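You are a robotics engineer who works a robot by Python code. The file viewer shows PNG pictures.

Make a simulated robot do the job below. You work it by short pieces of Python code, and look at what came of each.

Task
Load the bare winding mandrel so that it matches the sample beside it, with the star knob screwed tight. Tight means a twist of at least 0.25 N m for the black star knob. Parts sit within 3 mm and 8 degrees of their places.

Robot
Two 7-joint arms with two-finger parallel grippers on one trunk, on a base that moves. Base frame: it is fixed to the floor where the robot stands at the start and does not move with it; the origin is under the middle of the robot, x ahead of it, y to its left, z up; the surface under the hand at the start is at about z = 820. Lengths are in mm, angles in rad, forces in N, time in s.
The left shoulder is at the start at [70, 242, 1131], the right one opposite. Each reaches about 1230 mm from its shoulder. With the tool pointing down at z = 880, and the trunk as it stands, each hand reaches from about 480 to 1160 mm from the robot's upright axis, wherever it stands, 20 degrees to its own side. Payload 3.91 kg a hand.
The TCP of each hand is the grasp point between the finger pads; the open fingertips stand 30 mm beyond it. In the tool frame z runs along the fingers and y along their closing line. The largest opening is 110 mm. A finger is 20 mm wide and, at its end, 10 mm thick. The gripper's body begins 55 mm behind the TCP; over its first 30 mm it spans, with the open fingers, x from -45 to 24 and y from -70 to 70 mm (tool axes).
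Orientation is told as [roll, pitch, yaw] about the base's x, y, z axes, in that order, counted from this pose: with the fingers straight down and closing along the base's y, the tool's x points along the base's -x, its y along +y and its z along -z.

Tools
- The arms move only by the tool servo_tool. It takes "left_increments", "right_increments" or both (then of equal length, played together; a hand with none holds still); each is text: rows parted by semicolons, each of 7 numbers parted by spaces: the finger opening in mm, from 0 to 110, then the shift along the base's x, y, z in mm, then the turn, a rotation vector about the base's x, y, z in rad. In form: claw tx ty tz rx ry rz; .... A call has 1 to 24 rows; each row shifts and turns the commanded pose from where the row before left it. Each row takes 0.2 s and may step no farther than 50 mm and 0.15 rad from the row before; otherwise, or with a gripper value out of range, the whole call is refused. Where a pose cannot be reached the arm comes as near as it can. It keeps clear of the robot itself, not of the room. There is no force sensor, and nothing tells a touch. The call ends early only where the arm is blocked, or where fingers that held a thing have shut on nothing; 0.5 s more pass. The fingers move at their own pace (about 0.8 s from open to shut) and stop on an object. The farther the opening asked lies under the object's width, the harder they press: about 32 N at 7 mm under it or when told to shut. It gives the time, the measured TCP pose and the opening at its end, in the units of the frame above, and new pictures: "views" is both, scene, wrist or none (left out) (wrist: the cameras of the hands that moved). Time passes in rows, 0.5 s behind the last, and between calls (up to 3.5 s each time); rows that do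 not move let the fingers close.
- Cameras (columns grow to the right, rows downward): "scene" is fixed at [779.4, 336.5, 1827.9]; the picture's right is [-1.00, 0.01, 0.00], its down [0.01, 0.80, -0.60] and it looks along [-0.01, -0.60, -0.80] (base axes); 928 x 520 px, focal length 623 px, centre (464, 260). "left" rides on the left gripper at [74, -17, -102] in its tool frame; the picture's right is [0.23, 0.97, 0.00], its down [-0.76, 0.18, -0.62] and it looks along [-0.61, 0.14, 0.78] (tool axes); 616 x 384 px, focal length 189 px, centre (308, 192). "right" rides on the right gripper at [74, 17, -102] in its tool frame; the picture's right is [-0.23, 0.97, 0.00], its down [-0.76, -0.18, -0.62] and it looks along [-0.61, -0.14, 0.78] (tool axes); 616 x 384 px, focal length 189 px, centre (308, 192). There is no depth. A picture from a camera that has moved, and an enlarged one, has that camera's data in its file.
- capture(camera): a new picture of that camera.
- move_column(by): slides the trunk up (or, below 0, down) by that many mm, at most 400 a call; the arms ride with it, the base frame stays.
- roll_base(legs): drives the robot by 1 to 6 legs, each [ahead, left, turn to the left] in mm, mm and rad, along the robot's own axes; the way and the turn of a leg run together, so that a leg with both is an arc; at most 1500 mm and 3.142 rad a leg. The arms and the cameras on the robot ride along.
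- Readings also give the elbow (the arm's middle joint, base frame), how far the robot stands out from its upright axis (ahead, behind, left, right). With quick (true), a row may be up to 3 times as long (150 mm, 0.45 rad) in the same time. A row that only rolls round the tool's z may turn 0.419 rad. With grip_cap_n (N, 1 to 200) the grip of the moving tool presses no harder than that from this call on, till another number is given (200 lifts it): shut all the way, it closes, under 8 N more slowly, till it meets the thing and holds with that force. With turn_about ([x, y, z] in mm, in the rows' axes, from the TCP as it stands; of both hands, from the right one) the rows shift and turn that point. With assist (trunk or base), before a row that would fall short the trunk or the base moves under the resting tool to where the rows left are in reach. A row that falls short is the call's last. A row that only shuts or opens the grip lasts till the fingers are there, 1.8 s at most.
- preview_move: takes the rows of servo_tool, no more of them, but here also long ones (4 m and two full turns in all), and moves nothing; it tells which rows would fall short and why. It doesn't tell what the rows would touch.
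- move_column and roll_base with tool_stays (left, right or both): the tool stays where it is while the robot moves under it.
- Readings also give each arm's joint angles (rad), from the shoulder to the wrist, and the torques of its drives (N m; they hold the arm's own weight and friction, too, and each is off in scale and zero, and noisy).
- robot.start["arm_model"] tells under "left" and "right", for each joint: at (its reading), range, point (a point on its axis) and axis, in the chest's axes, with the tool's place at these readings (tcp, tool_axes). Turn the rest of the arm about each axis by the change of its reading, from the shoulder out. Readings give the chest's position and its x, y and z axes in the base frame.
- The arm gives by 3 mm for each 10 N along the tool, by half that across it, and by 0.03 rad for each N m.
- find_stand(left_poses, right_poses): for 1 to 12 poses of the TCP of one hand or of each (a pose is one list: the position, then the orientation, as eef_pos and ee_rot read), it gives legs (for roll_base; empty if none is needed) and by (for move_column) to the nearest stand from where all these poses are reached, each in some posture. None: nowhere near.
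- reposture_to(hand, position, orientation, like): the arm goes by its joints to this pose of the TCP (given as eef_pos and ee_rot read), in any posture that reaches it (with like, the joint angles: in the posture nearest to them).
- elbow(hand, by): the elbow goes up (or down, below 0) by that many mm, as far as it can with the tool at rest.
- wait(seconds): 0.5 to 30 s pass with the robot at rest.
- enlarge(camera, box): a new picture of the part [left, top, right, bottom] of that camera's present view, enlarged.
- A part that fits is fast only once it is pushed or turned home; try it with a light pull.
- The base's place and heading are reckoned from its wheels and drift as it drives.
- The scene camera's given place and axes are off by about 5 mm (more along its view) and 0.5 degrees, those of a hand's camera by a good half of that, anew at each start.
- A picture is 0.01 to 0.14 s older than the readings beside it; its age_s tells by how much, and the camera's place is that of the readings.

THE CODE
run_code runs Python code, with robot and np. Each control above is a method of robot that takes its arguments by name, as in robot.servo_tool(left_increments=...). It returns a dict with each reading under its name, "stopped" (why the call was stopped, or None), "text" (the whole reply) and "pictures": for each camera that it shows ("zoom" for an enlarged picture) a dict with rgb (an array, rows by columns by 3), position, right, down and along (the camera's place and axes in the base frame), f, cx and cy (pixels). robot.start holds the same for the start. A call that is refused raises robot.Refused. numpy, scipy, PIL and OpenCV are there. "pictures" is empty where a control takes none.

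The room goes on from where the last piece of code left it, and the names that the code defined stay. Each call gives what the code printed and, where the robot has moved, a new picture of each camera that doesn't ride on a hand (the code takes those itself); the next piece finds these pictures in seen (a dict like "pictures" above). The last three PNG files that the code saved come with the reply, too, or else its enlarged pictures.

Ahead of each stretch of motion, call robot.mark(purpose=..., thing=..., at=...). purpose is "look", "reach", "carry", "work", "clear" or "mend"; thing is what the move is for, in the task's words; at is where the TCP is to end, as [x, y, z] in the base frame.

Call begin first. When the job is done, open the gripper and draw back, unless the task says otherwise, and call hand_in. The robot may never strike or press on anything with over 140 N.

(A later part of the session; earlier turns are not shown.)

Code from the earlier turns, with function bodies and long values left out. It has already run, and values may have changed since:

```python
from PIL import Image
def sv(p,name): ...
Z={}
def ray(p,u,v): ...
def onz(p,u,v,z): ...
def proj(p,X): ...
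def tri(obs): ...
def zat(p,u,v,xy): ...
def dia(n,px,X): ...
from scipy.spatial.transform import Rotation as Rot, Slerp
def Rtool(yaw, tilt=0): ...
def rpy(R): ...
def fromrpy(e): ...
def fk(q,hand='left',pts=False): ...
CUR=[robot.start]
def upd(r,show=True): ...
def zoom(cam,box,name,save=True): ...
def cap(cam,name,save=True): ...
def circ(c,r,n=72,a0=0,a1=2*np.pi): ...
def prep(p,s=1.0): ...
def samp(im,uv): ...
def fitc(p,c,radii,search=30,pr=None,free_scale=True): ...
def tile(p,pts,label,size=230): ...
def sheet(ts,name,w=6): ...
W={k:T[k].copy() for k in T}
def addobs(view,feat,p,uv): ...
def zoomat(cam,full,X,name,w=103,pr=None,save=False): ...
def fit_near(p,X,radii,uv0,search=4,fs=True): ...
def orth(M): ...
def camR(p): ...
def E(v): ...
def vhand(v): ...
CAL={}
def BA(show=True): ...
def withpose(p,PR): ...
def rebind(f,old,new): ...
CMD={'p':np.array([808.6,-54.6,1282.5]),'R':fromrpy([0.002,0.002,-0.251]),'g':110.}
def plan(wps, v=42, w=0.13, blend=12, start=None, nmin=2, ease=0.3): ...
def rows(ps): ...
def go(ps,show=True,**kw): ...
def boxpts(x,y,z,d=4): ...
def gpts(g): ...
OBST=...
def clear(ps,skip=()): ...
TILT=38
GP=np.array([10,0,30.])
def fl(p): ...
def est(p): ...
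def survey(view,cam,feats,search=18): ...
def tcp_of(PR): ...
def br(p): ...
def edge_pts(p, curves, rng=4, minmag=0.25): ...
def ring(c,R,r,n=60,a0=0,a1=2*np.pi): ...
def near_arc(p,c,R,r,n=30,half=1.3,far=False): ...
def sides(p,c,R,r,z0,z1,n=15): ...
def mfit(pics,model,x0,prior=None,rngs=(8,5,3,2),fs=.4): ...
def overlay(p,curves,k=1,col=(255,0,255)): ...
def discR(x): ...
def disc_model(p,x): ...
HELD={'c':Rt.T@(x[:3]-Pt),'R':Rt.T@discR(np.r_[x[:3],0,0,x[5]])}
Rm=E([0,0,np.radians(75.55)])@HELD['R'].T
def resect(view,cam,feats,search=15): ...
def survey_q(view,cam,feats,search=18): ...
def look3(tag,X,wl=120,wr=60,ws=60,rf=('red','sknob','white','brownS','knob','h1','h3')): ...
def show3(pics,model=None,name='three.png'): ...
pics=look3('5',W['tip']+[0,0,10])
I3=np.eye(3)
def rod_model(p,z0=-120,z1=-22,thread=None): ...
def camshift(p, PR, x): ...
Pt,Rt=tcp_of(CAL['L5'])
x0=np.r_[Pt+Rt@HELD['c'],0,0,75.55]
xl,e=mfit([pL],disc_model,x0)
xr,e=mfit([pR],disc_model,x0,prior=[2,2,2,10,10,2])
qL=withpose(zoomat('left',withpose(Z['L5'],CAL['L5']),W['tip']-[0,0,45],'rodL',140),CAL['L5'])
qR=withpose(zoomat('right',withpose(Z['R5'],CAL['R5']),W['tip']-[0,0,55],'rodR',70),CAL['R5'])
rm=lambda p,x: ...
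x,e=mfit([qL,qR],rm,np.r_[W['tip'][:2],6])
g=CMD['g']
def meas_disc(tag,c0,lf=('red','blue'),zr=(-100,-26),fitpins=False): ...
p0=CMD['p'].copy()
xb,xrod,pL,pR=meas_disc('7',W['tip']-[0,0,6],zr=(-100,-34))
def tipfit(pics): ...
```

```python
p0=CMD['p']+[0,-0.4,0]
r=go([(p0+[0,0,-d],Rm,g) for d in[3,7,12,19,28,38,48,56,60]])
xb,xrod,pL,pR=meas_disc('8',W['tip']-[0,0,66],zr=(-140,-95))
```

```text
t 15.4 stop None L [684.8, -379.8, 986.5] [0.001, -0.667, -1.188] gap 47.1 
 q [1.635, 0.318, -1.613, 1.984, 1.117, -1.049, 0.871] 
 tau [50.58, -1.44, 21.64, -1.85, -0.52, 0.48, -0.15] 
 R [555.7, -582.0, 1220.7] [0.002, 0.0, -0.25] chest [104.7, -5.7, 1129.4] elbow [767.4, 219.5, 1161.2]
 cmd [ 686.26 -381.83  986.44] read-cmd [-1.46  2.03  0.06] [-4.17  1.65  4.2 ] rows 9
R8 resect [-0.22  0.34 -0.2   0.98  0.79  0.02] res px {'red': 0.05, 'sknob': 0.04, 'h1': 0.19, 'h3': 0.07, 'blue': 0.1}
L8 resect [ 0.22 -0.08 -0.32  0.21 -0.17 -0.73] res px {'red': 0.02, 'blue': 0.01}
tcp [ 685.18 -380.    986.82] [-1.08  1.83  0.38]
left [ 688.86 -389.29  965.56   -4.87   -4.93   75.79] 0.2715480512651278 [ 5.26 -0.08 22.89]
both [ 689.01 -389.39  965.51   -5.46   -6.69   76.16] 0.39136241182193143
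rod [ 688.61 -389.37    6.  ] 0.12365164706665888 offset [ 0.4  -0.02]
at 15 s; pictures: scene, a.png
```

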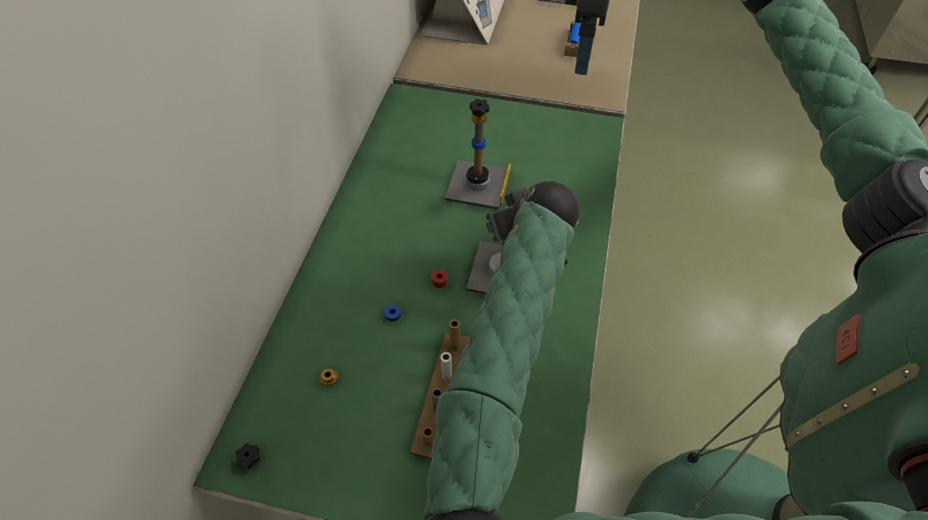

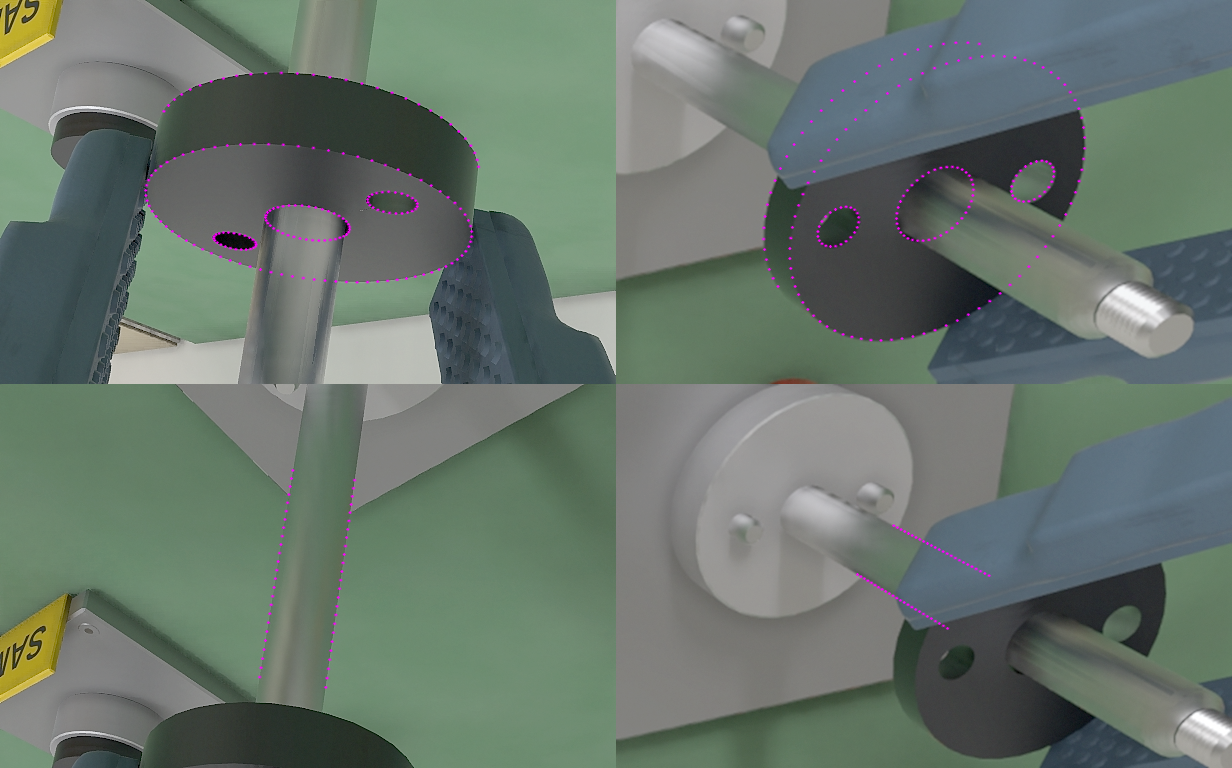

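```python
p0=CMD['p']+[-0.15,0,0]
r=go([(p0+[0,0,-d],Rm,g) for d in[5,15,28,42,56,69,80,88,93,96,99,101]])
def meas_disc2(tag,c0):
    pics=look3(tag,c0-[0,0,8],rf=('sknob','h1','h3'))
    pL,pR=pics[:2]
    Pt,Rt=tcp_of(CAL['L'+tag]);print('tcp',Pt,Pt-CMD['p'])
    xl,e=mfit([pL],disc_model,np.r_[Pt+Rt@HELD['c'],0,0,75.55]);print('left',xl,e,Rt.T@(xl[:3]-Pt))
    xr,e=mfit([pR],disc_model,np.r_[W['tip'][:2],xl[2],0,0,75.55],prior=[.3,.3,2,10,10,2]);print('right',xr,e)
    show3(pics)
meas_disc2('9',np.r_[W['tip'][:2],864])
```

```text
t 18.1 stop None L [684.6, -379.9, 886.7] [-0.001, -0.667, -1.188] gap 47.1 
 q [1.52, 0.312, -1.695, 1.967, 0.953, -0.991, 0.906] 
 tau [50.12, -0.33, 21.04, -1.0, -0.52, 0.28, -0.2] 
 R [555.2, -582.0, 1220.9] [0.002, 0.0, -0.25] chest [104.3, -5.6, 1129.5] elbow [767.9, 216.3, 1101.0]
 cmd [ 686.11 -381.83  885.44] read-cmd [-1.51  1.93  1.26] [-4.76  3.12  2.96] rows 12
R9 resect [-0.74  0.18 -0.07  0.83  0.08  0.99] res px {'sknob': 0.02, 'h1': 0.12, 'h3': 0.09}
tcp [ 684.57 -380.39  887.32] [-1.53  1.44  1.88]
left [ 688.24 -389.74  866.06   -3.17   -3.55   75.6 ] 0.2113317779217726 [ 5.25 -0.07 22.92]
right [ 688.7  -389.38  865.84   -3.5   -10.77   76.16] 0.2984341703391956
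at 18 s; pictures: scene, three.png
```

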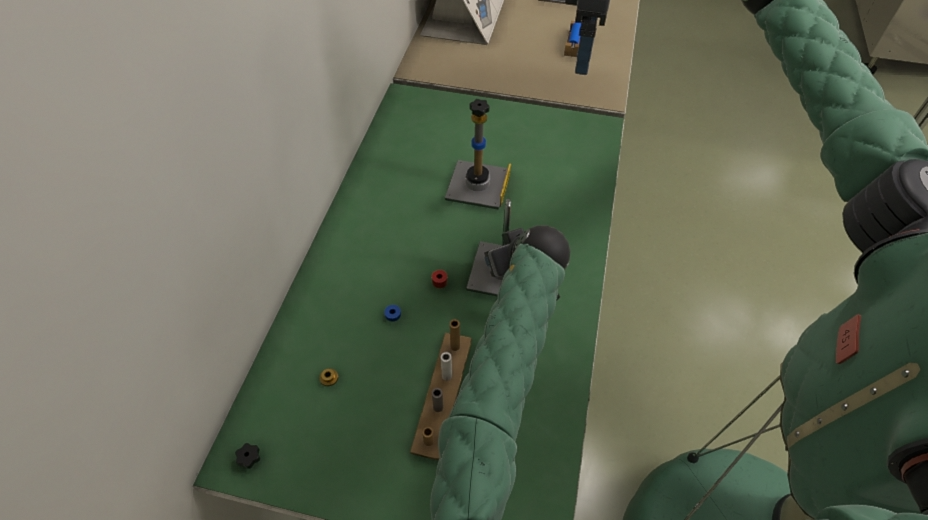

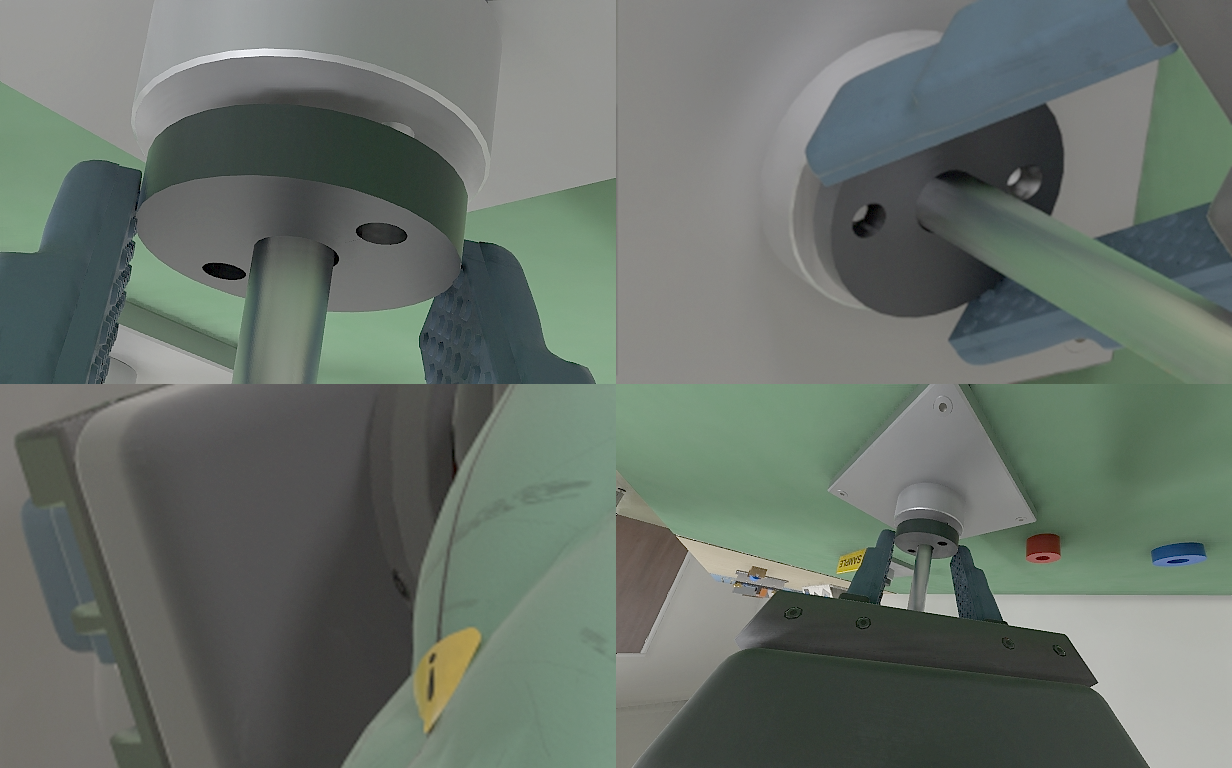

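```python
p0=CMD['p'].copy()
r=go([(p0+[0,0,-d],Rm,g) for d in[2.5,5,7]])
meas_disc2('10',np.r_[W['tip'][:2],860])
```

```text
t 18.9 stop None L [686.3, -380.6, 881.2] [-0.001, -0.668, -1.189] gap 47.1 
 q [1.513, 0.312, -1.696, 1.965, 0.942, -0.99, 0.909] 
 tau [46.91, -1.1, 18.07, 0.11, -0.25, 0.08, -0.14] 
 R [555.7, -581.9, 1220.7] [0.002, 0.0, -0.25] chest [104.4, -5.5, 1129.6] elbow [764.0, 215.8, 1094.6]
 cmd [ 686.11 -381.83  878.44] read-cmd [0.19 1.23 2.76] [-5.68  2.75  1.96] rows 3
R10 resect [-0.43  0.13 -0.12  0.84  0.76  1.05] res px {'sknob': 0.02, 'h1': 0.08, 'h3': 0.05}
tcp [ 685.72 -380.6   881.47] [-0.39  1.23  3.03]
left [ 689.48 -390.11  860.17   -1.23   -1.56   76.46] 0.24681694525335507 [ 5.14 -0.04 23.06]
right [ 688.7  -389.68  860.61   -3.47   -6.49   76.66] 0.3061391533004745
at 19 s; pictures: scene, three.png
```

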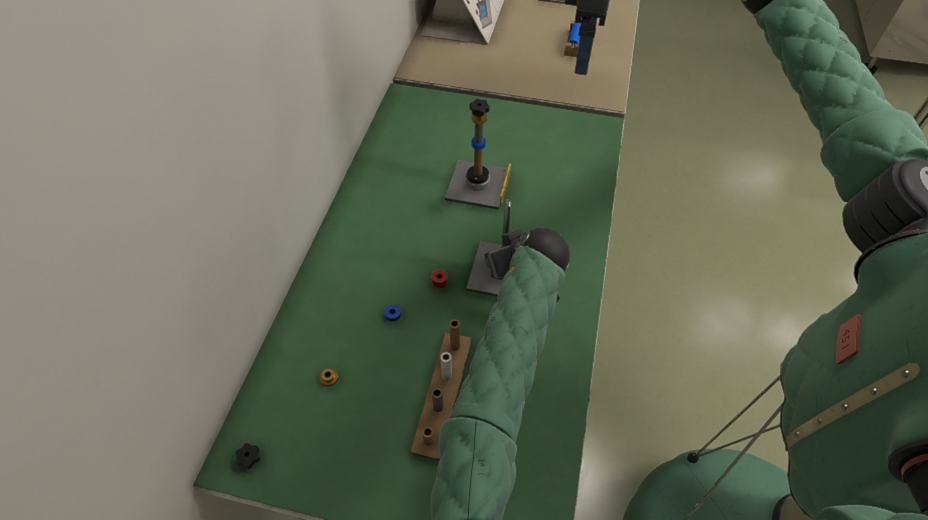

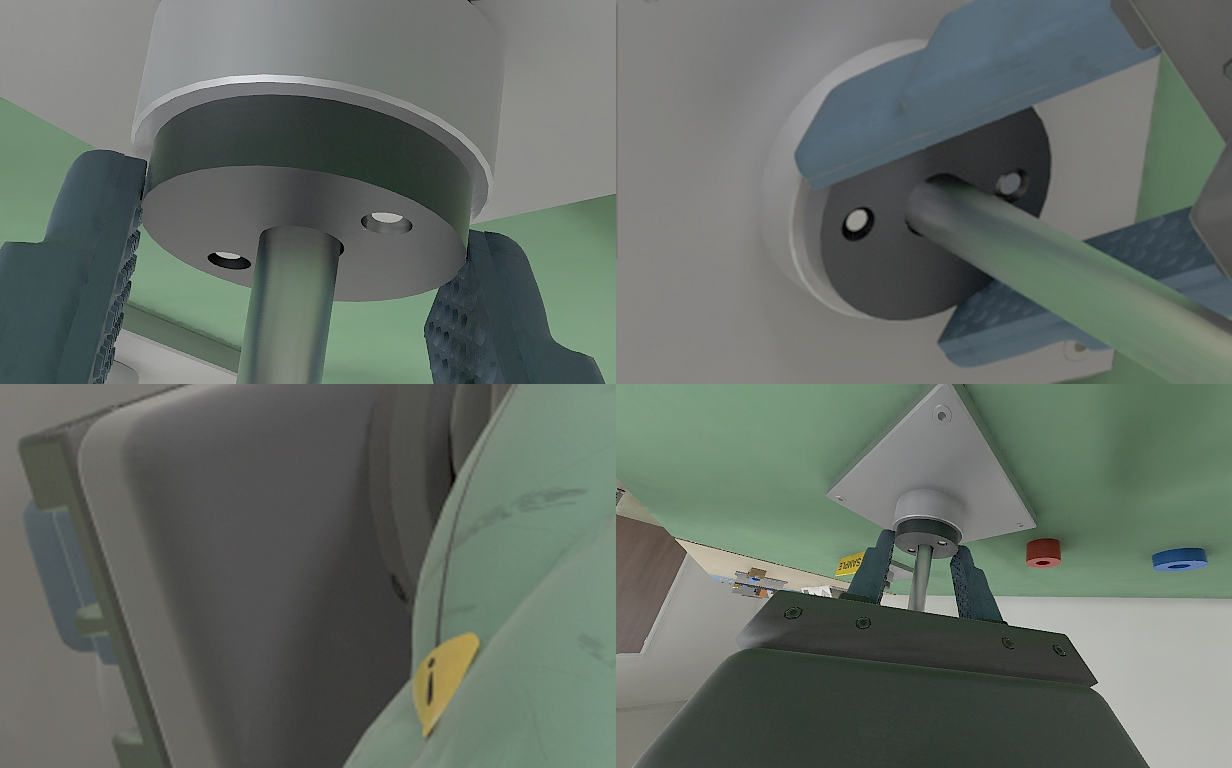

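```python
CMD['p']=CMD['p']+[-1.2,1.7,0.9]  # bookkeeping of the steady offset
OBST['disc']=(np.r_[W['tip'][:2],860.3],24)
def hdir(yaw): return np.array([np.cos(np.radians(yaw)),np.sin(np.radians(yaw)),0])
GT=np.array([0,0,16.]);Rb=Rtool(-25,TILT)
pb=W['brownL']-[0,0,25]-Rb@GT
p0=CMD['p'].copy();h=hdir(-68)
rel=[(p0+[0,0,0.7],Rm,55),(p0+[0,0,2],Rm,62)]
s=dict(p=rel[-1][0],R=Rm,g=62)
pa=p0-48*h+[0,0,38]
ps1=rel+plan([(pa,Rm,62)],start=s,v=28,ease=.5)
s=dict(p=pa,R=Rm,g=62)
ps2=plan([(pb-75*hdir(-25)+[0,-10,40],Rb,48),(pb-26*hdir(-25)+[0,0,16],Rb,40)],start=s,v=36,blend=14)
print(len(ps1),clear(ps1),len(ps2),clear(ps2),clear([(pb,Rb,40)]))
if min(clear(ps2).values())>10:
    robot.mark(purpose='clear',thing='black drive disc',at=fl(pa));go(ps1,False)
    robot.mark(purpose='reach',thing='long brown tube',at=fl(pb));r=go(ps2)
    o,ts=resect('L11','left',['brownL','white','blue','red','brass'],18)
    Pt,Rt=tcp_of(CAL['L11']);print(Pt,Pt-CMD['p'],Rot.from_matrix(Rt@Rb.T).as_rotvec()*1000);sheet(ts,'sheet1.png',5);sv(Z['L11'],'a.png')
```

```text
6 {'table': 29.8, 'tip': 9.8, 'hub': 1.8, 'disc': 3.4} 10 {'brownL': 12.8, 'white': 20.6, 'tip': 38.6, 'disc': 43.7} {'table': 47.9, 'brownL': 10.5, 'white': 13.6}
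 cmd [ 666.93 -335.62  917.34] read-cmd [-0.23  0.92 -0.14] [-2.61  3.13  4.58] rows 6
t 23.3 stop None L [751.4, -202.9, 915.5] [-0.003, -0.663, -0.44] gap 41.3 
 q [1.546, 0.543, -1.672, 2.164, 0.817, -1.421, 1.518] 
 tau [46.19, -1.21, 19.06, 0.63, -0.52, 0.07, -0.15] 
 R [555.3, -581.9, 1221.0] [0.002, 0.0, -0.25] chest [104.9, -6.5, 1129.5] elbow [753.1, 338.9, 1111.9]
 cmd [ 752.06 -202.92  913.98] read-cmd [-0.66  0.02  1.52] [-2.05  1.21 -5.51] rows 10
L11 resect [ 1.73  0.7   0.58 -1.31  2.36 -1.04] res px {'brownL': 1.45, 'white': 0.85, 'blue': 0.58, 'red': 0.19, 'brass': 12.0}
[ 752.39 -202.79  915.85] [0.34 0.13 1.87] [-2.29  3.63 -7.05]
at 23 s; pictures: scene, sheet1.png, a.png
```

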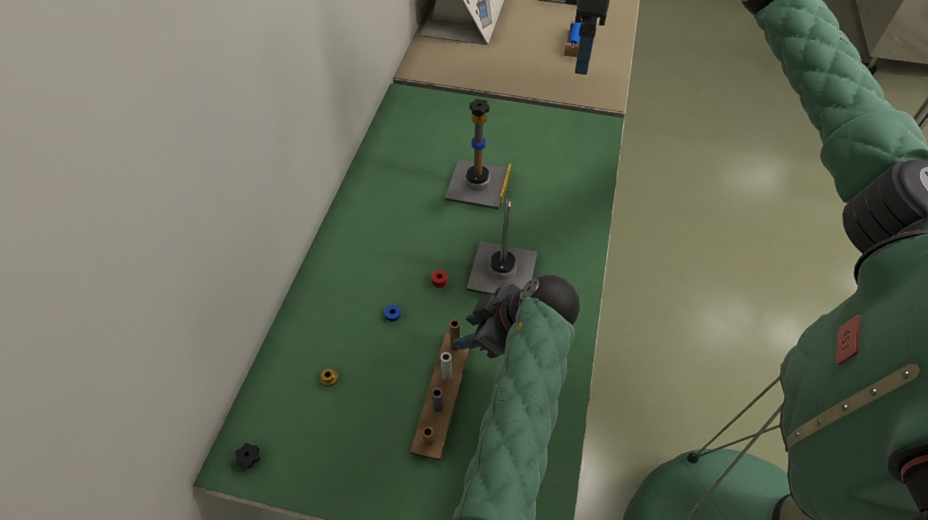

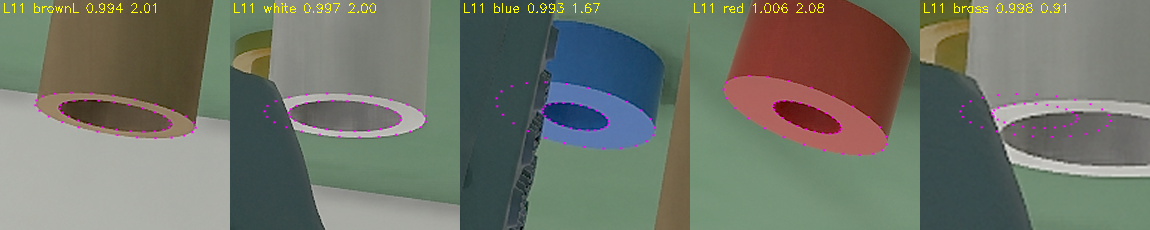

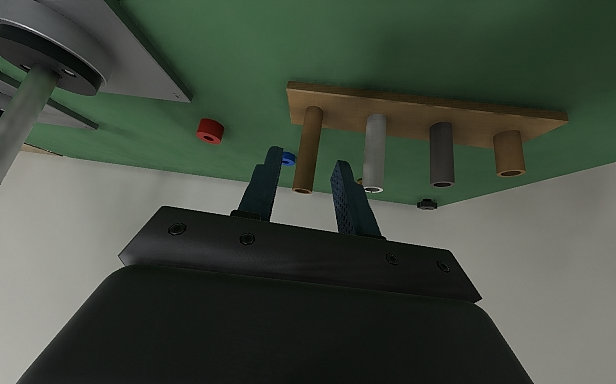

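```python
o,ts=resect('L11','left',['brownL','white','blue','red','grey','brownS','knob'],18)
for k in o: addobs('L11',k,*o[k])
BA(False);Pt,Rt=tcp_of(CAL['L11']);print(Pt,Pt-CMD['p'],CAL['he']['left'][0],CAL['zt'],W['tip'],W['brownL'])
CMD['p']=CMD['p']+(Pt-CMD['p'])*.8
pb=W['brownL']-[0,0,25]-Rb@GT
ps=plan([(pb,Rb,36)],v=16,ease=.4)
r=go(ps+[(pb,Rb,0)])
def tubeR(x): return E([x[3]/1000,x[4]/1000,0])
def tube_model(L,ro=9,ri=6.25,zs=None):
    def m(p,x):
        c=x[:3];R=tubeR(x);out=[ring(c,R,ro,40),ring(c,R,ri,30),near_arc(p,c-L*R[:,2],R,ro,20),sides(p,c,R,ro,*(zs or(-L+1,-1)),max(6,int(L/2.5)))]
        return out
    return m
o,ts=resect('L12','left',['red','grey','brownS','knob'],18);Pt,Rt=tcp_of(CAL['L12']);print(Pt,Pt-CMD['p'])
p=withpose(zoomat('left',withpose(Z['L12'],CAL['L12']),W['brownL']-[0,0,38],'t',220),CAL['L12'])
tm=tube_model(80);x,e=mfit([p],tm,np.r_[W['brownL'],0,0]);print(x,e,Rt.T@(x[:3]-Pt))
Image.fromarray(overlay(p,tm(p,x),2)).save('a.png')
```

```text
L11 resect [ 1.    0.41  0.39 -0.75  0.22  0.84] res px {'brownL': 0.48, 'white': 0.32, 'blue': 0.26, 'red': 0.3, 'grey': 0.14, 'brownS': 0.22, 'knob': 0.13}
[ 751.51 -202.95  915.76] [-0.55 -0.04  1.78] [  75.44  -17.73 -101.39] 820.1344280826562 [ 688.35 -389.67 1031.63] [ 784.4  -218.22  910.16]
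t 24.9 stop None L [776.6, -213.7, 896.5] [-0.003, -0.66, -0.433] gap 15.9 
 q [1.522, 0.527, -1.677, 2.1, 0.798, -1.391, 1.492] 
 tau [46.67, -2.06, 19.21, 1.39, -0.31, -0.04, -0.13] 
 R [555.6, -582.0, 1220.7] [0.002, 0.0, -0.25] chest [105.1, -6.4, 1129.4] elbow [751.7, 328.9, 1101.7]
 cmd [ 775.48 -214.05  897.76] read-cmd [ 1.12  0.35 -1.26] [-0.79  3.92  1.49] rows 4
L12 resect [-0.39  0.06  0.18  0.72 -0.05  1.99] res px {'red': 0.01, 'grey': 0.03, 'brownS': 0.02}
[ 776.11 -213.8   897.46] [ 0.63  0.25 -0.3 ]
[ 785.79 -218.32  909.89    1.71    8.78] 0.38178494062082063 [-16.06  -0.05  -3.27]
at 25 s; pictures: scene, a.png
```

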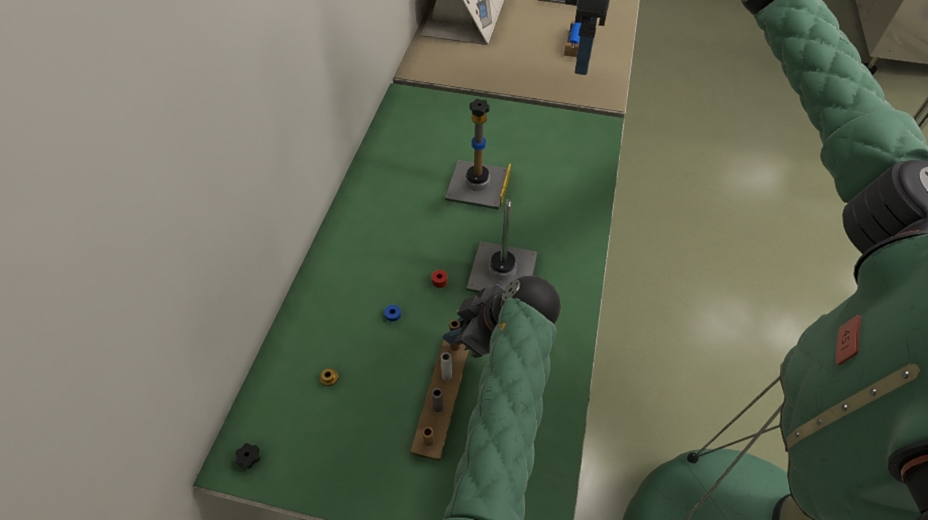

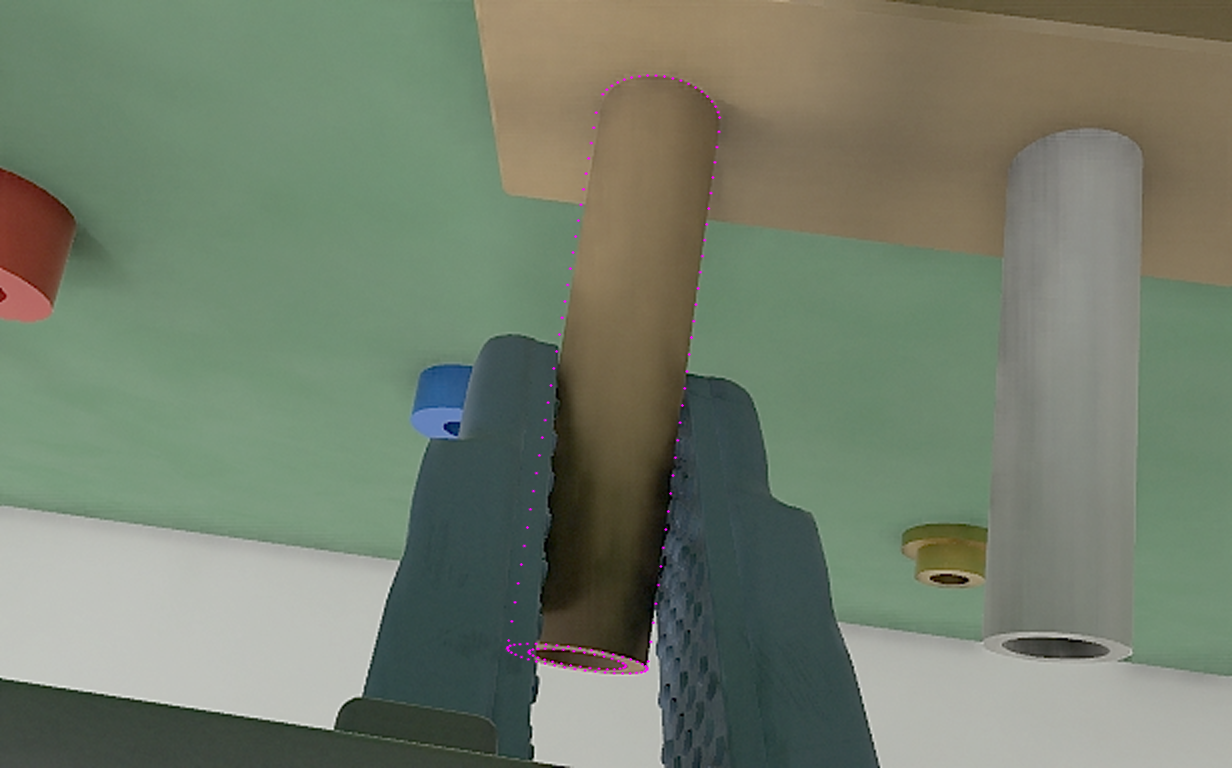

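```python
HELD={'c':Rt.T@(W['brownL']+[.5,0,0]-Pt),'R':Rt.T};g=CMD['g']
Rm=Rb;pm=W['tip']+[0,0,80+9]-Rm@HELD['c'];p0=CMD['p'].copy()
lift=[(p0+[0,0,d],Rb,g) for d in[5,14,27]]
ps=lift+plan([(p0+[0,0,75],None,None),(pm+[42,75,10],Rm,None),(pm+[6,10,14],Rm,None),(pm,Rm,None)],start=dict(p=lift[-1][0],R=Rb,g=g),v=36,blend=13,ease=.34)
ps=ps[:-1]+[(ps[-2][0]*.3+pm*.7,Rm,g),ps[-1]]
print(len(ps),clear(ps,['brownL']),[np.round(q+Q@HELD['c']-W['tip']-[0,0,80]).tolist() for q,Q,g in ps])
robot.mark(purpose='carry',thing='long brown tube onto the mandrel',at=fl(np.r_[W['tip'][:2],940.2]-Rm@HELD['c']))
r=go(ps)
def meas_part(tag,L,model,lf,zr=(-100,-26),wl=200,wr=100,ws=150,rf=('red','sknob','h1','h3','blue'),use=(0,1,2),prior=None):
    Pt,Rt=np.array(CUR[0]['left_eef_pos']),fromrpy(CUR[0]['left_ee_rot']);c0=Pt+Rt@HELD['c']
    pics=look3(tag,c0-[0,0,L*.6+4],wl,wr,ws,rf=rf)
    if lf: resect('L'+tag,'left',lf,15)
    pics[0]=withpose(pics[0],CAL['L'+tag])
    Pt,Rt=tcp_of(CAL['L'+tag]);print('tcp',Pt,Pt-CMD['p'])
    a=Rt@HELD['R'][:,2];x0=np.r_[Pt+Rt@HELD['c'],-a[1]*1000,a[0]*1000];print('pred',x0)
    xb,e=mfit([pics[i] for i in use],model,x0,prior=prior);print('fit',xb,e,'in hand',Rt.T@(xb[:3]-Pt))
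    bot=xb[:3]-L*tubeR(xb)[:,2];x=np.r_[W['tip'][:2],6]
    if zr:
        zc=np.mean(zr);qs=[]
        for i,(cam,v,f,w) in enumerate([('left','L'+tag,'L'+tag,140),('right','R'+tag,'R'+tag,70),('scene','S','S0',120)]):
            if i in use: qs.append(withpose(zoomat(cam,withpose(Z[f],CAL[v]),W['tip']+[0,0,zc],'rod'+cam,w),CAL[v]))
        rm=lambda p,x:[sides(p,np.r_[x[:2],W['tip'][2]],I3,x[2],*zr,25)]
        x,e=mfit(qs,rm,x);print('rod',x,e)
    print('bottom offset',bot[:2]-x[:2],'bottom z',bot[2],'top offset',xb[:2]-x[:2])
    show3(pics,lambda p:model(p,xb));return xb,bot,x,pics
xb,bot,xr,pics=meas_part('13',80,tm,('red','blue','brass','knob'))
```

```text
15 {'white': 33.8, 'tip': 47.0} [[96.0, 171.0, -196.0], [96.0, 171.0, -187.0], [96.0, 171.0, -174.0], [96.0, 171.0, -162.0], [95.0, 170.0, -138.0], [89.0, 158.0, -107.0], [78.0, 140.0, -78.0], [68.0, 121.0, -50.0], [57.0, 102.0, -22.0], [46.0, 83.0, 6.0], [32.0, 57.0, 20.0], [15.0, 26.0, 22.0], [4.0, 8.0, 16.0], [1.0, 2.0, 11.0], [0.0, 0.0, 9.0]]
t 28.3 stop None L [681.0, -385.7, 1105.0] [-0.003, -0.66, -0.433] gap 15.8 
 q [1.761, 0.162, -1.492, 1.922, 1.115, -1.609, 1.564] 
 tau [48.88, 0.73, 20.41, -4.33, -0.41, -0.14, -0.13] 
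 R [555.3, -582.1, 1220.7] [0.002, 0.0, -0.25] chest [104.5, -8.2, 1130.4] elbow [752.4, 134.9, 1235.6]
 cmd [ 679.62 -385.24 1107.9 ] read-cmd [ 1.38 -0.46 -2.9 ] [-0.79  3.92  1.49] rows 15
R13 resect [-0.87  0.71 -0.15 -0.22 -0.33  0.16] res px {'red': 0.1, 'sknob': 0.06, 'h1': 0.34, 'h3': 0.33, 'blue': 0.07}
L13 resect [-0.78 -0.14  0.74  0.76 -0.42  0.61] res px {'red': 0.09, 'blue': 0.08, 'brass': 0.06, 'knob': 0.05}
tcp [ 680.35 -385.96 1106.77] [ 0.73 -0.72 -1.13]
pred [ 689.14 -390.39 1119.47    0.77    0.01]
fit [ 688.69 -389.51 1119.54   -0.75   -3.66] 0.6110559157692819 in hand [-14.98   0.28  -4.54]
rod [ 688.33 -389.63    6.  ] 0.24819057023508295
bottom offset [0.65 0.06] bottom z 1039.5418120632546 top offset [0.36 0.12]
at 28 s; pictures: scene, three.png
```

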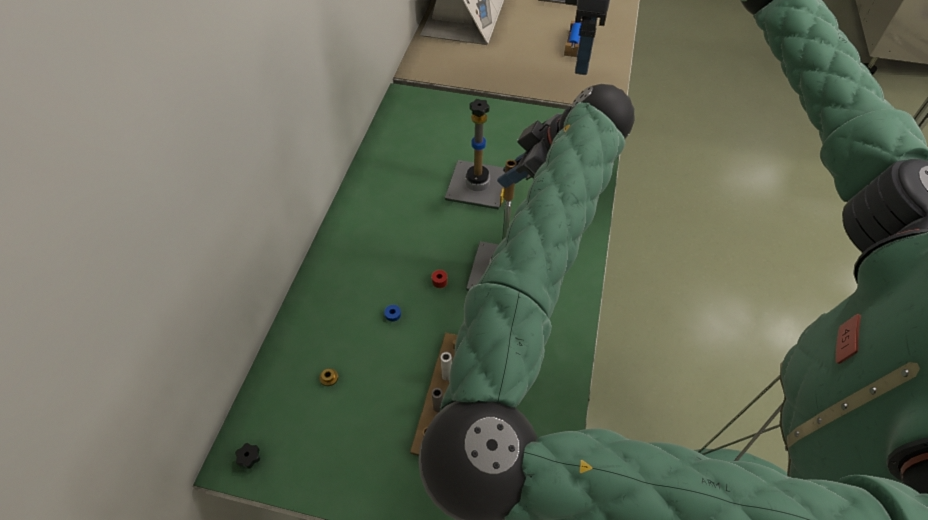

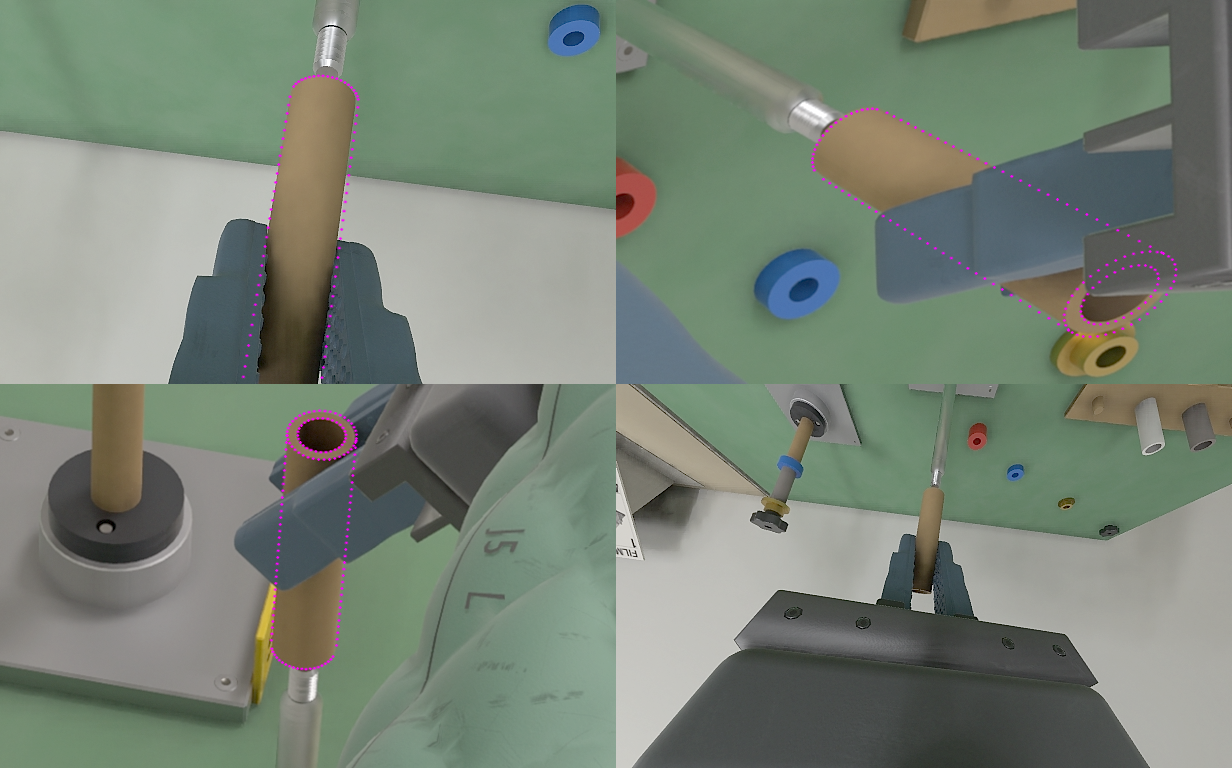

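```python
HELD['c']=np.array([-15.1,0.1,-4.4])
p0=CMD['p']+[0,-0.5,0]
r=go([(p0+[0,0,-d],Rm,g) for d in[3,9,16,21,23]])
xb,bot,xr,pics=meas_part('14',80,tm,('red','blue','brass','knob','sknob','white','grey'),zr=(-100,-34))
```

```text
t 29.5 stop None L [679.7, -385.4, 1082.5] [0.001, -0.662, -0.433] gap 15.8 
 q [1.737, 0.162, -1.513, 1.934, 1.084, -1.6, 1.578] 
 tau [48.18, 0.81, 20.3, -3.77, -0.53, 0.02, -0.11] 
 R [555.5, -582.1, 1220.7] [0.002, 0.0, -0.25] chest [104.5, -8.3, 1130.4] elbow [751.0, 136.3, 1222.0]
 cmd [ 679.62 -385.74 1084.9 ] read-cmd [ 0.08  0.34 -2.4 ] [1.23 0.78 3.95] rows 5
R14 resect [-0.78  0.42 -0.28  0.3  -0.23  0.43] res px {'red': 0.09, 'sknob': 0.04, 'h1': 0.18, 'h3': 0.19, 'blue': 0.06}
L14 resect [-0.02  0.35 -0.09 -0.26  0.34  0.09] res px {'red': 0.04, 'blue': 0.13, 'brass': 0.13, 'knob': 0.02, 'sknob': 0.04, 'white': 0.08, 'grey': 0.13}
tcp [ 679.51 -385.77 1083.49] [-0.1  -0.03 -1.42]
pred [ 687.92 -389.56 1096.23    0.64   -1.52]
fit [ 687.75 -389.85 1096.31   -1.78   -3.12] 0.5130140615926286 in hand [-15.12  -0.24  -4.48]
rod [ 688.35 -389.59    6.01] 0.20008830144914846
bottom offset [-0.35 -0.4 ] bottom z 1016.3073953648961 top offset [-0.6  -0.26]
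at 30 s; pictures: scene, three.png
```

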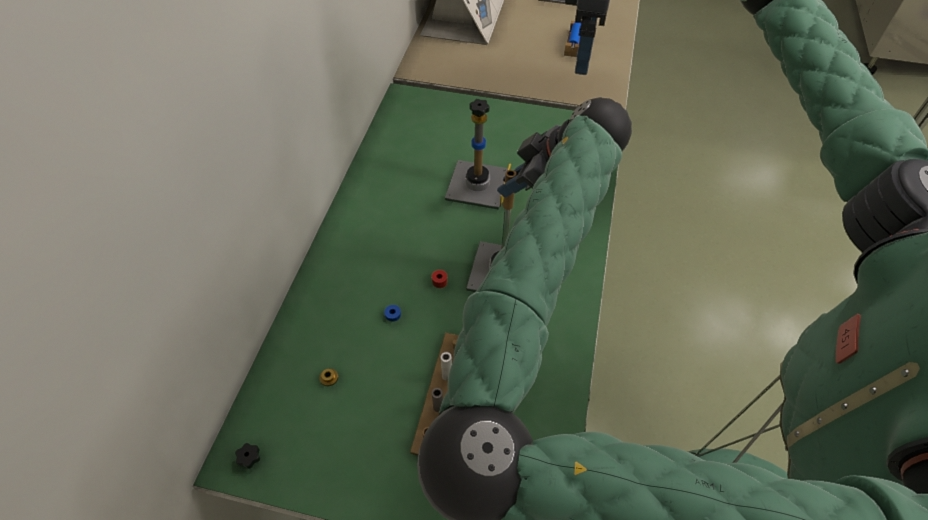

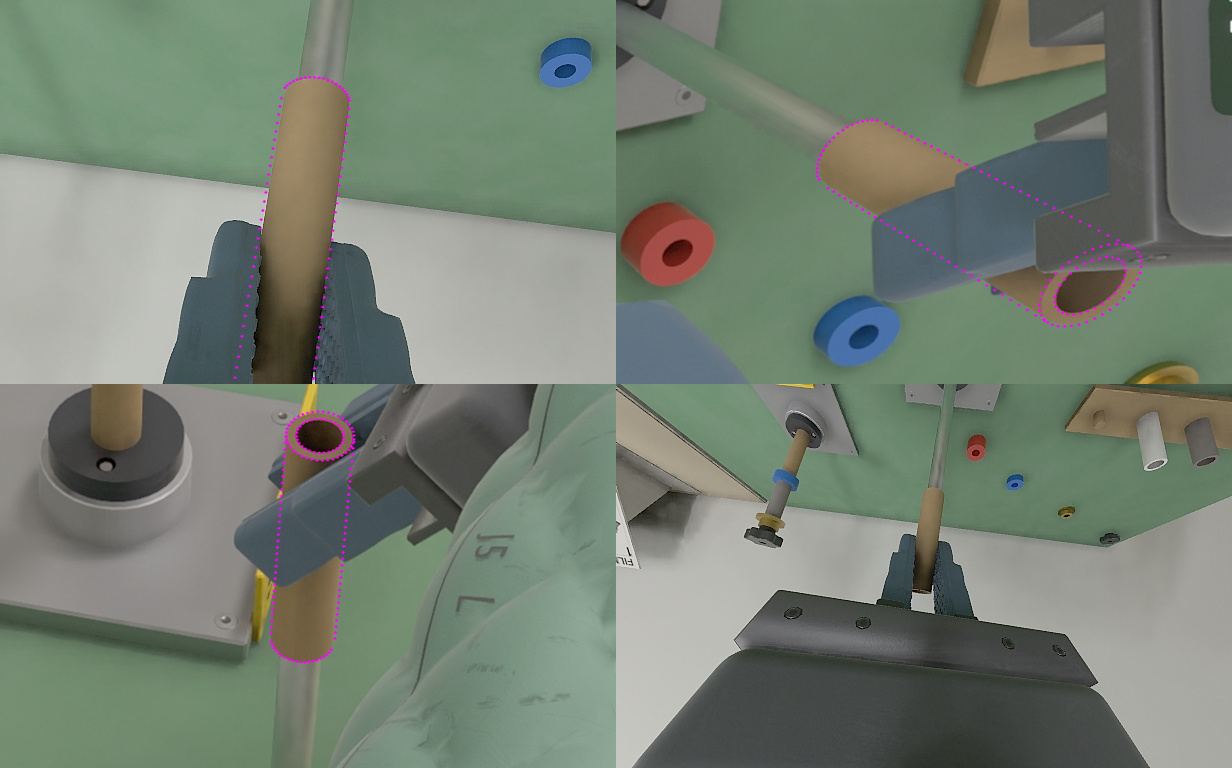

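```python
p0=CMD['p']+[0.35,0.25,0]
r=go([(p0+[0,0,-d],Rm,g) for d in[3,8,16,27,41,56,72,88,104,119,133,144,151,155,157.3]])
xb,bot,xr,pics=meas_part('15',80,tm,('blue','brass'),zr=None,rf=('red','sknob','h1','h3'),use=(0,1))
```

```text
t 32.7 stop None L [680.5, -385.4, 926.0] [-0.001, -0.662, -0.433] gap 16.4 
 q [1.59, 0.154, -1.681, 1.946, 0.88, -1.51, 1.669] 
 tau [47.01, -2.26, 18.61, -1.32, -0.28, -0.01, -0.2] 
 R [555.3, -582.0, 1220.8] [0.002, 0.0, -0.25] chest [104.0, -7.4, 1129.6] elbow [761.7, 130.7, 1137.7]
 cmd [ 679.97 -385.49  927.6 ] read-cmd [ 0.53  0.09 -1.6 ] [-0.2   1.44  2.72] rows 15
R15 resect [-0.93  0.63 -0.13 -0.06 -0.38  0.11] res px {'red': 0.1, 'sknob': 0.06, 'h1': 0.36, 'h3': 0.3}
L15 resect [-0.14 -0.06  0.2  -0.24 -0.01  0.75] res px {'blue': 0.02, 'brass': 0.02}
tcp [ 680.42 -386.    927.04] [ 0.46 -0.5  -0.56]
pred [ 688.83 -389.77  939.79   -0.41   -2.06]
fit [ 688.14 -389.97  940.44    1.3    -2.57] 0.46684002026280247 in hand [-15.08  -0.37  -5.24]
bottom offset [-0.01 -0.19] bottom z 860.4427690006603 top offset [-0.21 -0.3 ]
at 33 s; pictures: scene, three.png
```

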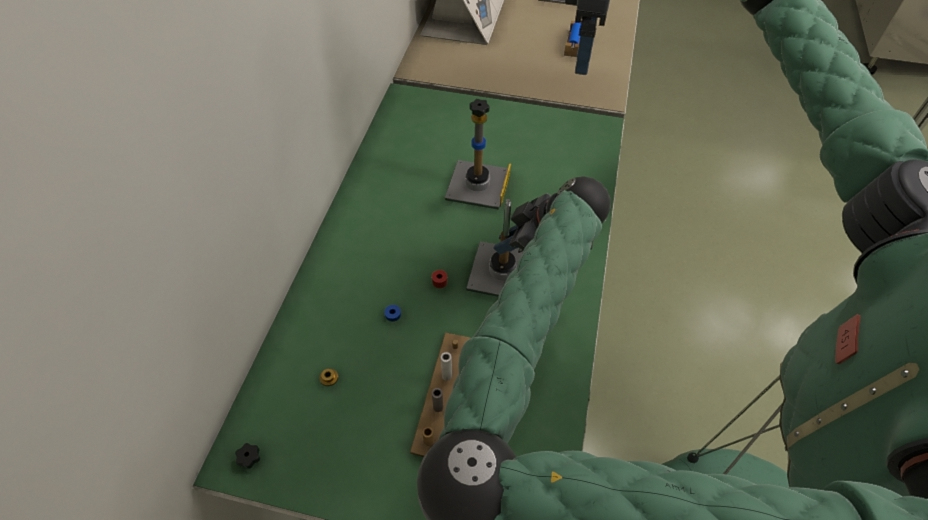

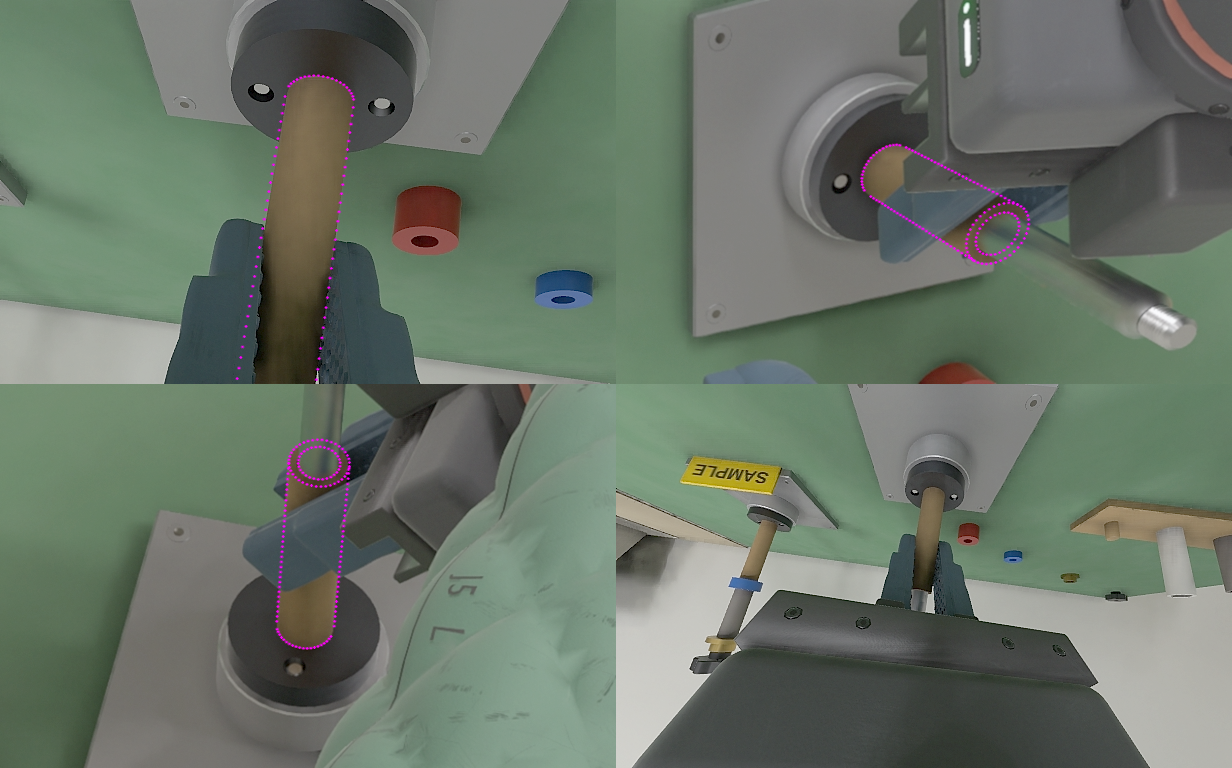

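```python
OBST['brownL']=(np.r_[W['tip'][:2],940.3],9);OBST['peg']=(np.r_[W['brownL'][:2],850],6)
Ru=Rtool(-16,TILT);pu=np.r_[W['blue'][:2],CAL['zt']+1.7]-Ru@GP
p0=CMD['p'].copy();h=hdir(-25)
rel=[(p0+[0,0,0.5],Rm,26),(p0-4*h+[0,0,2],Rm,36)]
pa=p0-42*h+[2,6,14]
ps1=rel+plan([(pa,Rm,40)],start=dict(p=rel[-1][0],R=Rm,g=36),v=28,ease=.5)
ps2=plan([([655,-315,945],None,44),([745,-272,935],Ru,50),(pu+[-35,8,50],Ru,52),(pu+[-5,1.5,20],Ru,52)],start=dict(p=pa,R=Rm,g=40),v=38,blend=14)
print(len(ps1),clear(ps1),len(ps2),clear(ps2),clear([(pu,Ru,52)]))
if min(clear(ps2).values())>12:
    robot.mark(purpose='clear',thing='long brown tube',at=fl(pa));go(ps1,False)
    robot.mark(purpose='reach',thing='blue ring',at=fl(pu));r=go(ps2)
    o,ts=resect('L16','left',['blue','red','brass','knob'],18)
    Pt,Rt=tcp_of(CAL['L16']);print(Pt,Pt-CMD['p'],Rot.from_matrix(Rt@Ru.T).as_rotvec()*1000);sheet(ts,'sheet1.png',4);sv(Z['L16'],'a.png')
```

```text
5 {'brownL': 3.8, 'tip': 6.7, 'hub': 49.8, 'disc': 38.0} 11 {'table': 21.7, 'blue': 15.2, 'brownL': 19.1, 'white': 48.2, 'tip': 22.7} {'table': 1.7, 'red': 42.0, 'blue': 10.3, 'white': 50.0, 'peg': 41.5}
 cmd [ 643.9  -361.74  941.6 ] read-cmd [ 1.7   1.34 -2.7 ] [3.63 4.07 3.56] rows 5
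t 37.3 stop None L [887.8, -289.3, 870.6] [-0.002, -0.659, -0.284] gap 52.4 
 q [1.532, 0.363, -1.724, 1.747, 0.829, -1.312, 1.504] 
 tau [52.67, -1.39, 20.66, 0.39, -0.5, 0.08, -0.13] 
 R [555.5, -582.0, 1220.7] [0.002, 0.0, -0.25] chest [105.3, -6.7, 1134.9] elbow [765.1, 244.7, 1106.7]
 cmd [ 886.4  -289.89  871.63] read-cmd [ 1.4   0.59 -1.03] [-0.34  4.5  -5.98] rows 11
L16 resect [-0.05 -0.43  0.13  0.11 -0.33  0.99] res px {'blue': 0.02, 'red': 0.0, 'brass': 0.04, 'knob': 0.03}
[ 887.29 -290.18  871.25] [ 0.89 -0.29 -0.38] [ 0.71  3.85 -4.86]
at 37 s; pictures: scene, sheet1.png, a.png
```

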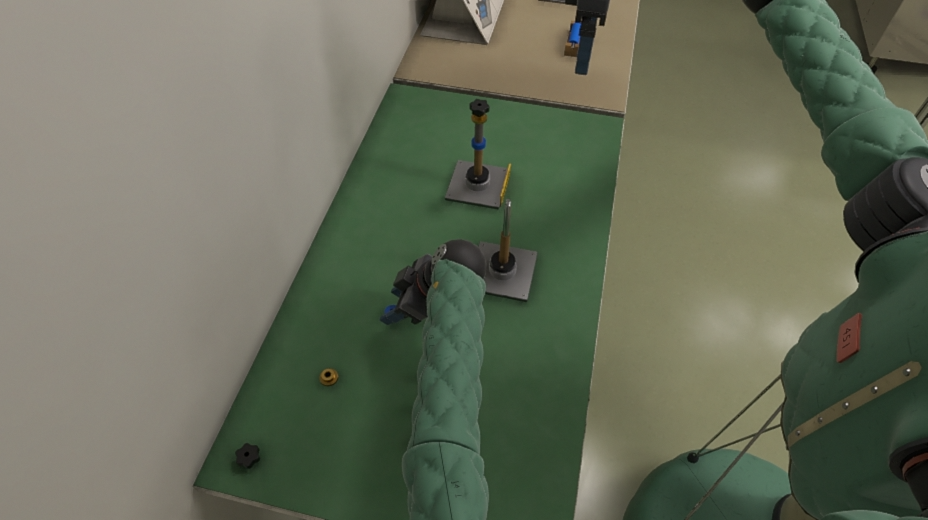

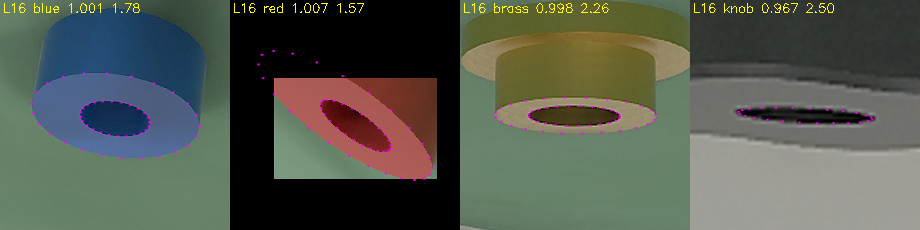

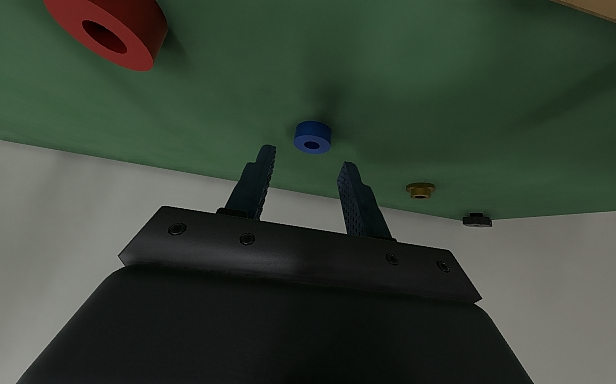

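```python
CMD['p']=CMD['p']+(Pt-CMD['p'])*.6
ps=plan([(pu+[0,0,.2],Ru,48)],v=12,ease=.4)
r=go(ps+[(ps[-1][0],Ru,20)])
o,ts=resect('L17','left',['brass','knob'],18);Pt,Rt=tcp_of(CAL['L17']);print(Pt,Pt-CMD['p'],'corner',Pt+Rt@GP)
p=withpose(zoomat('left',withpose(Z['L17'],CAL['L17']),W['blue']-[0,0,4],'t',103),CAL['L17'])
bm=tube_model(12,14.98);x,e=mfit([p],bm,np.r_[W['blue'],0,0],rngs=(12,8,5,3,2));print(x,e,W['blue'],Rt.T@(x[:3]-Pt))
Image.fromarray(overlay(p,bm(p,x),1)).save('a.png')
```

```text
t 38.6 stop None L [891.3, -290.9, 851.4] [0.005, -0.663, -0.28] gap 28.6 
 q [1.508, 0.358, -1.731, 1.728, 0.803, -1.304, 1.511] 
 tau [53.72, -2.15, 20.73, 0.35, -0.52, 0.04, -0.2] 
 R [555.5, -582.1, 1220.7] [0.002, 0.0, -0.25] chest [105.3, -6.7, 1134.9] elbow [763.4, 238.7, 1092.8]
 cmd [ 891.4  -291.39  851.83] read-cmd [-0.1   0.49 -0.43] [ 3.85 -0.87  2.33] rows 4
L17 resect [ 0.06 -0.26 -0.25 -0.16  0.22 -0.27] res px {'brass': 0.0}
[ 891.08 -291.28  851.6 ] [-0.32  0.12 -0.23] corner [ 901.26 -294.08  821.8 ]
[ 901.42 -294.23  832.3     3.76    0.01] 0.2284470474546136 [ 901.58 -294.31  832.14] [ 3.4  -0.07 21.84]
at 39 s; pictures: scene, a.png
```

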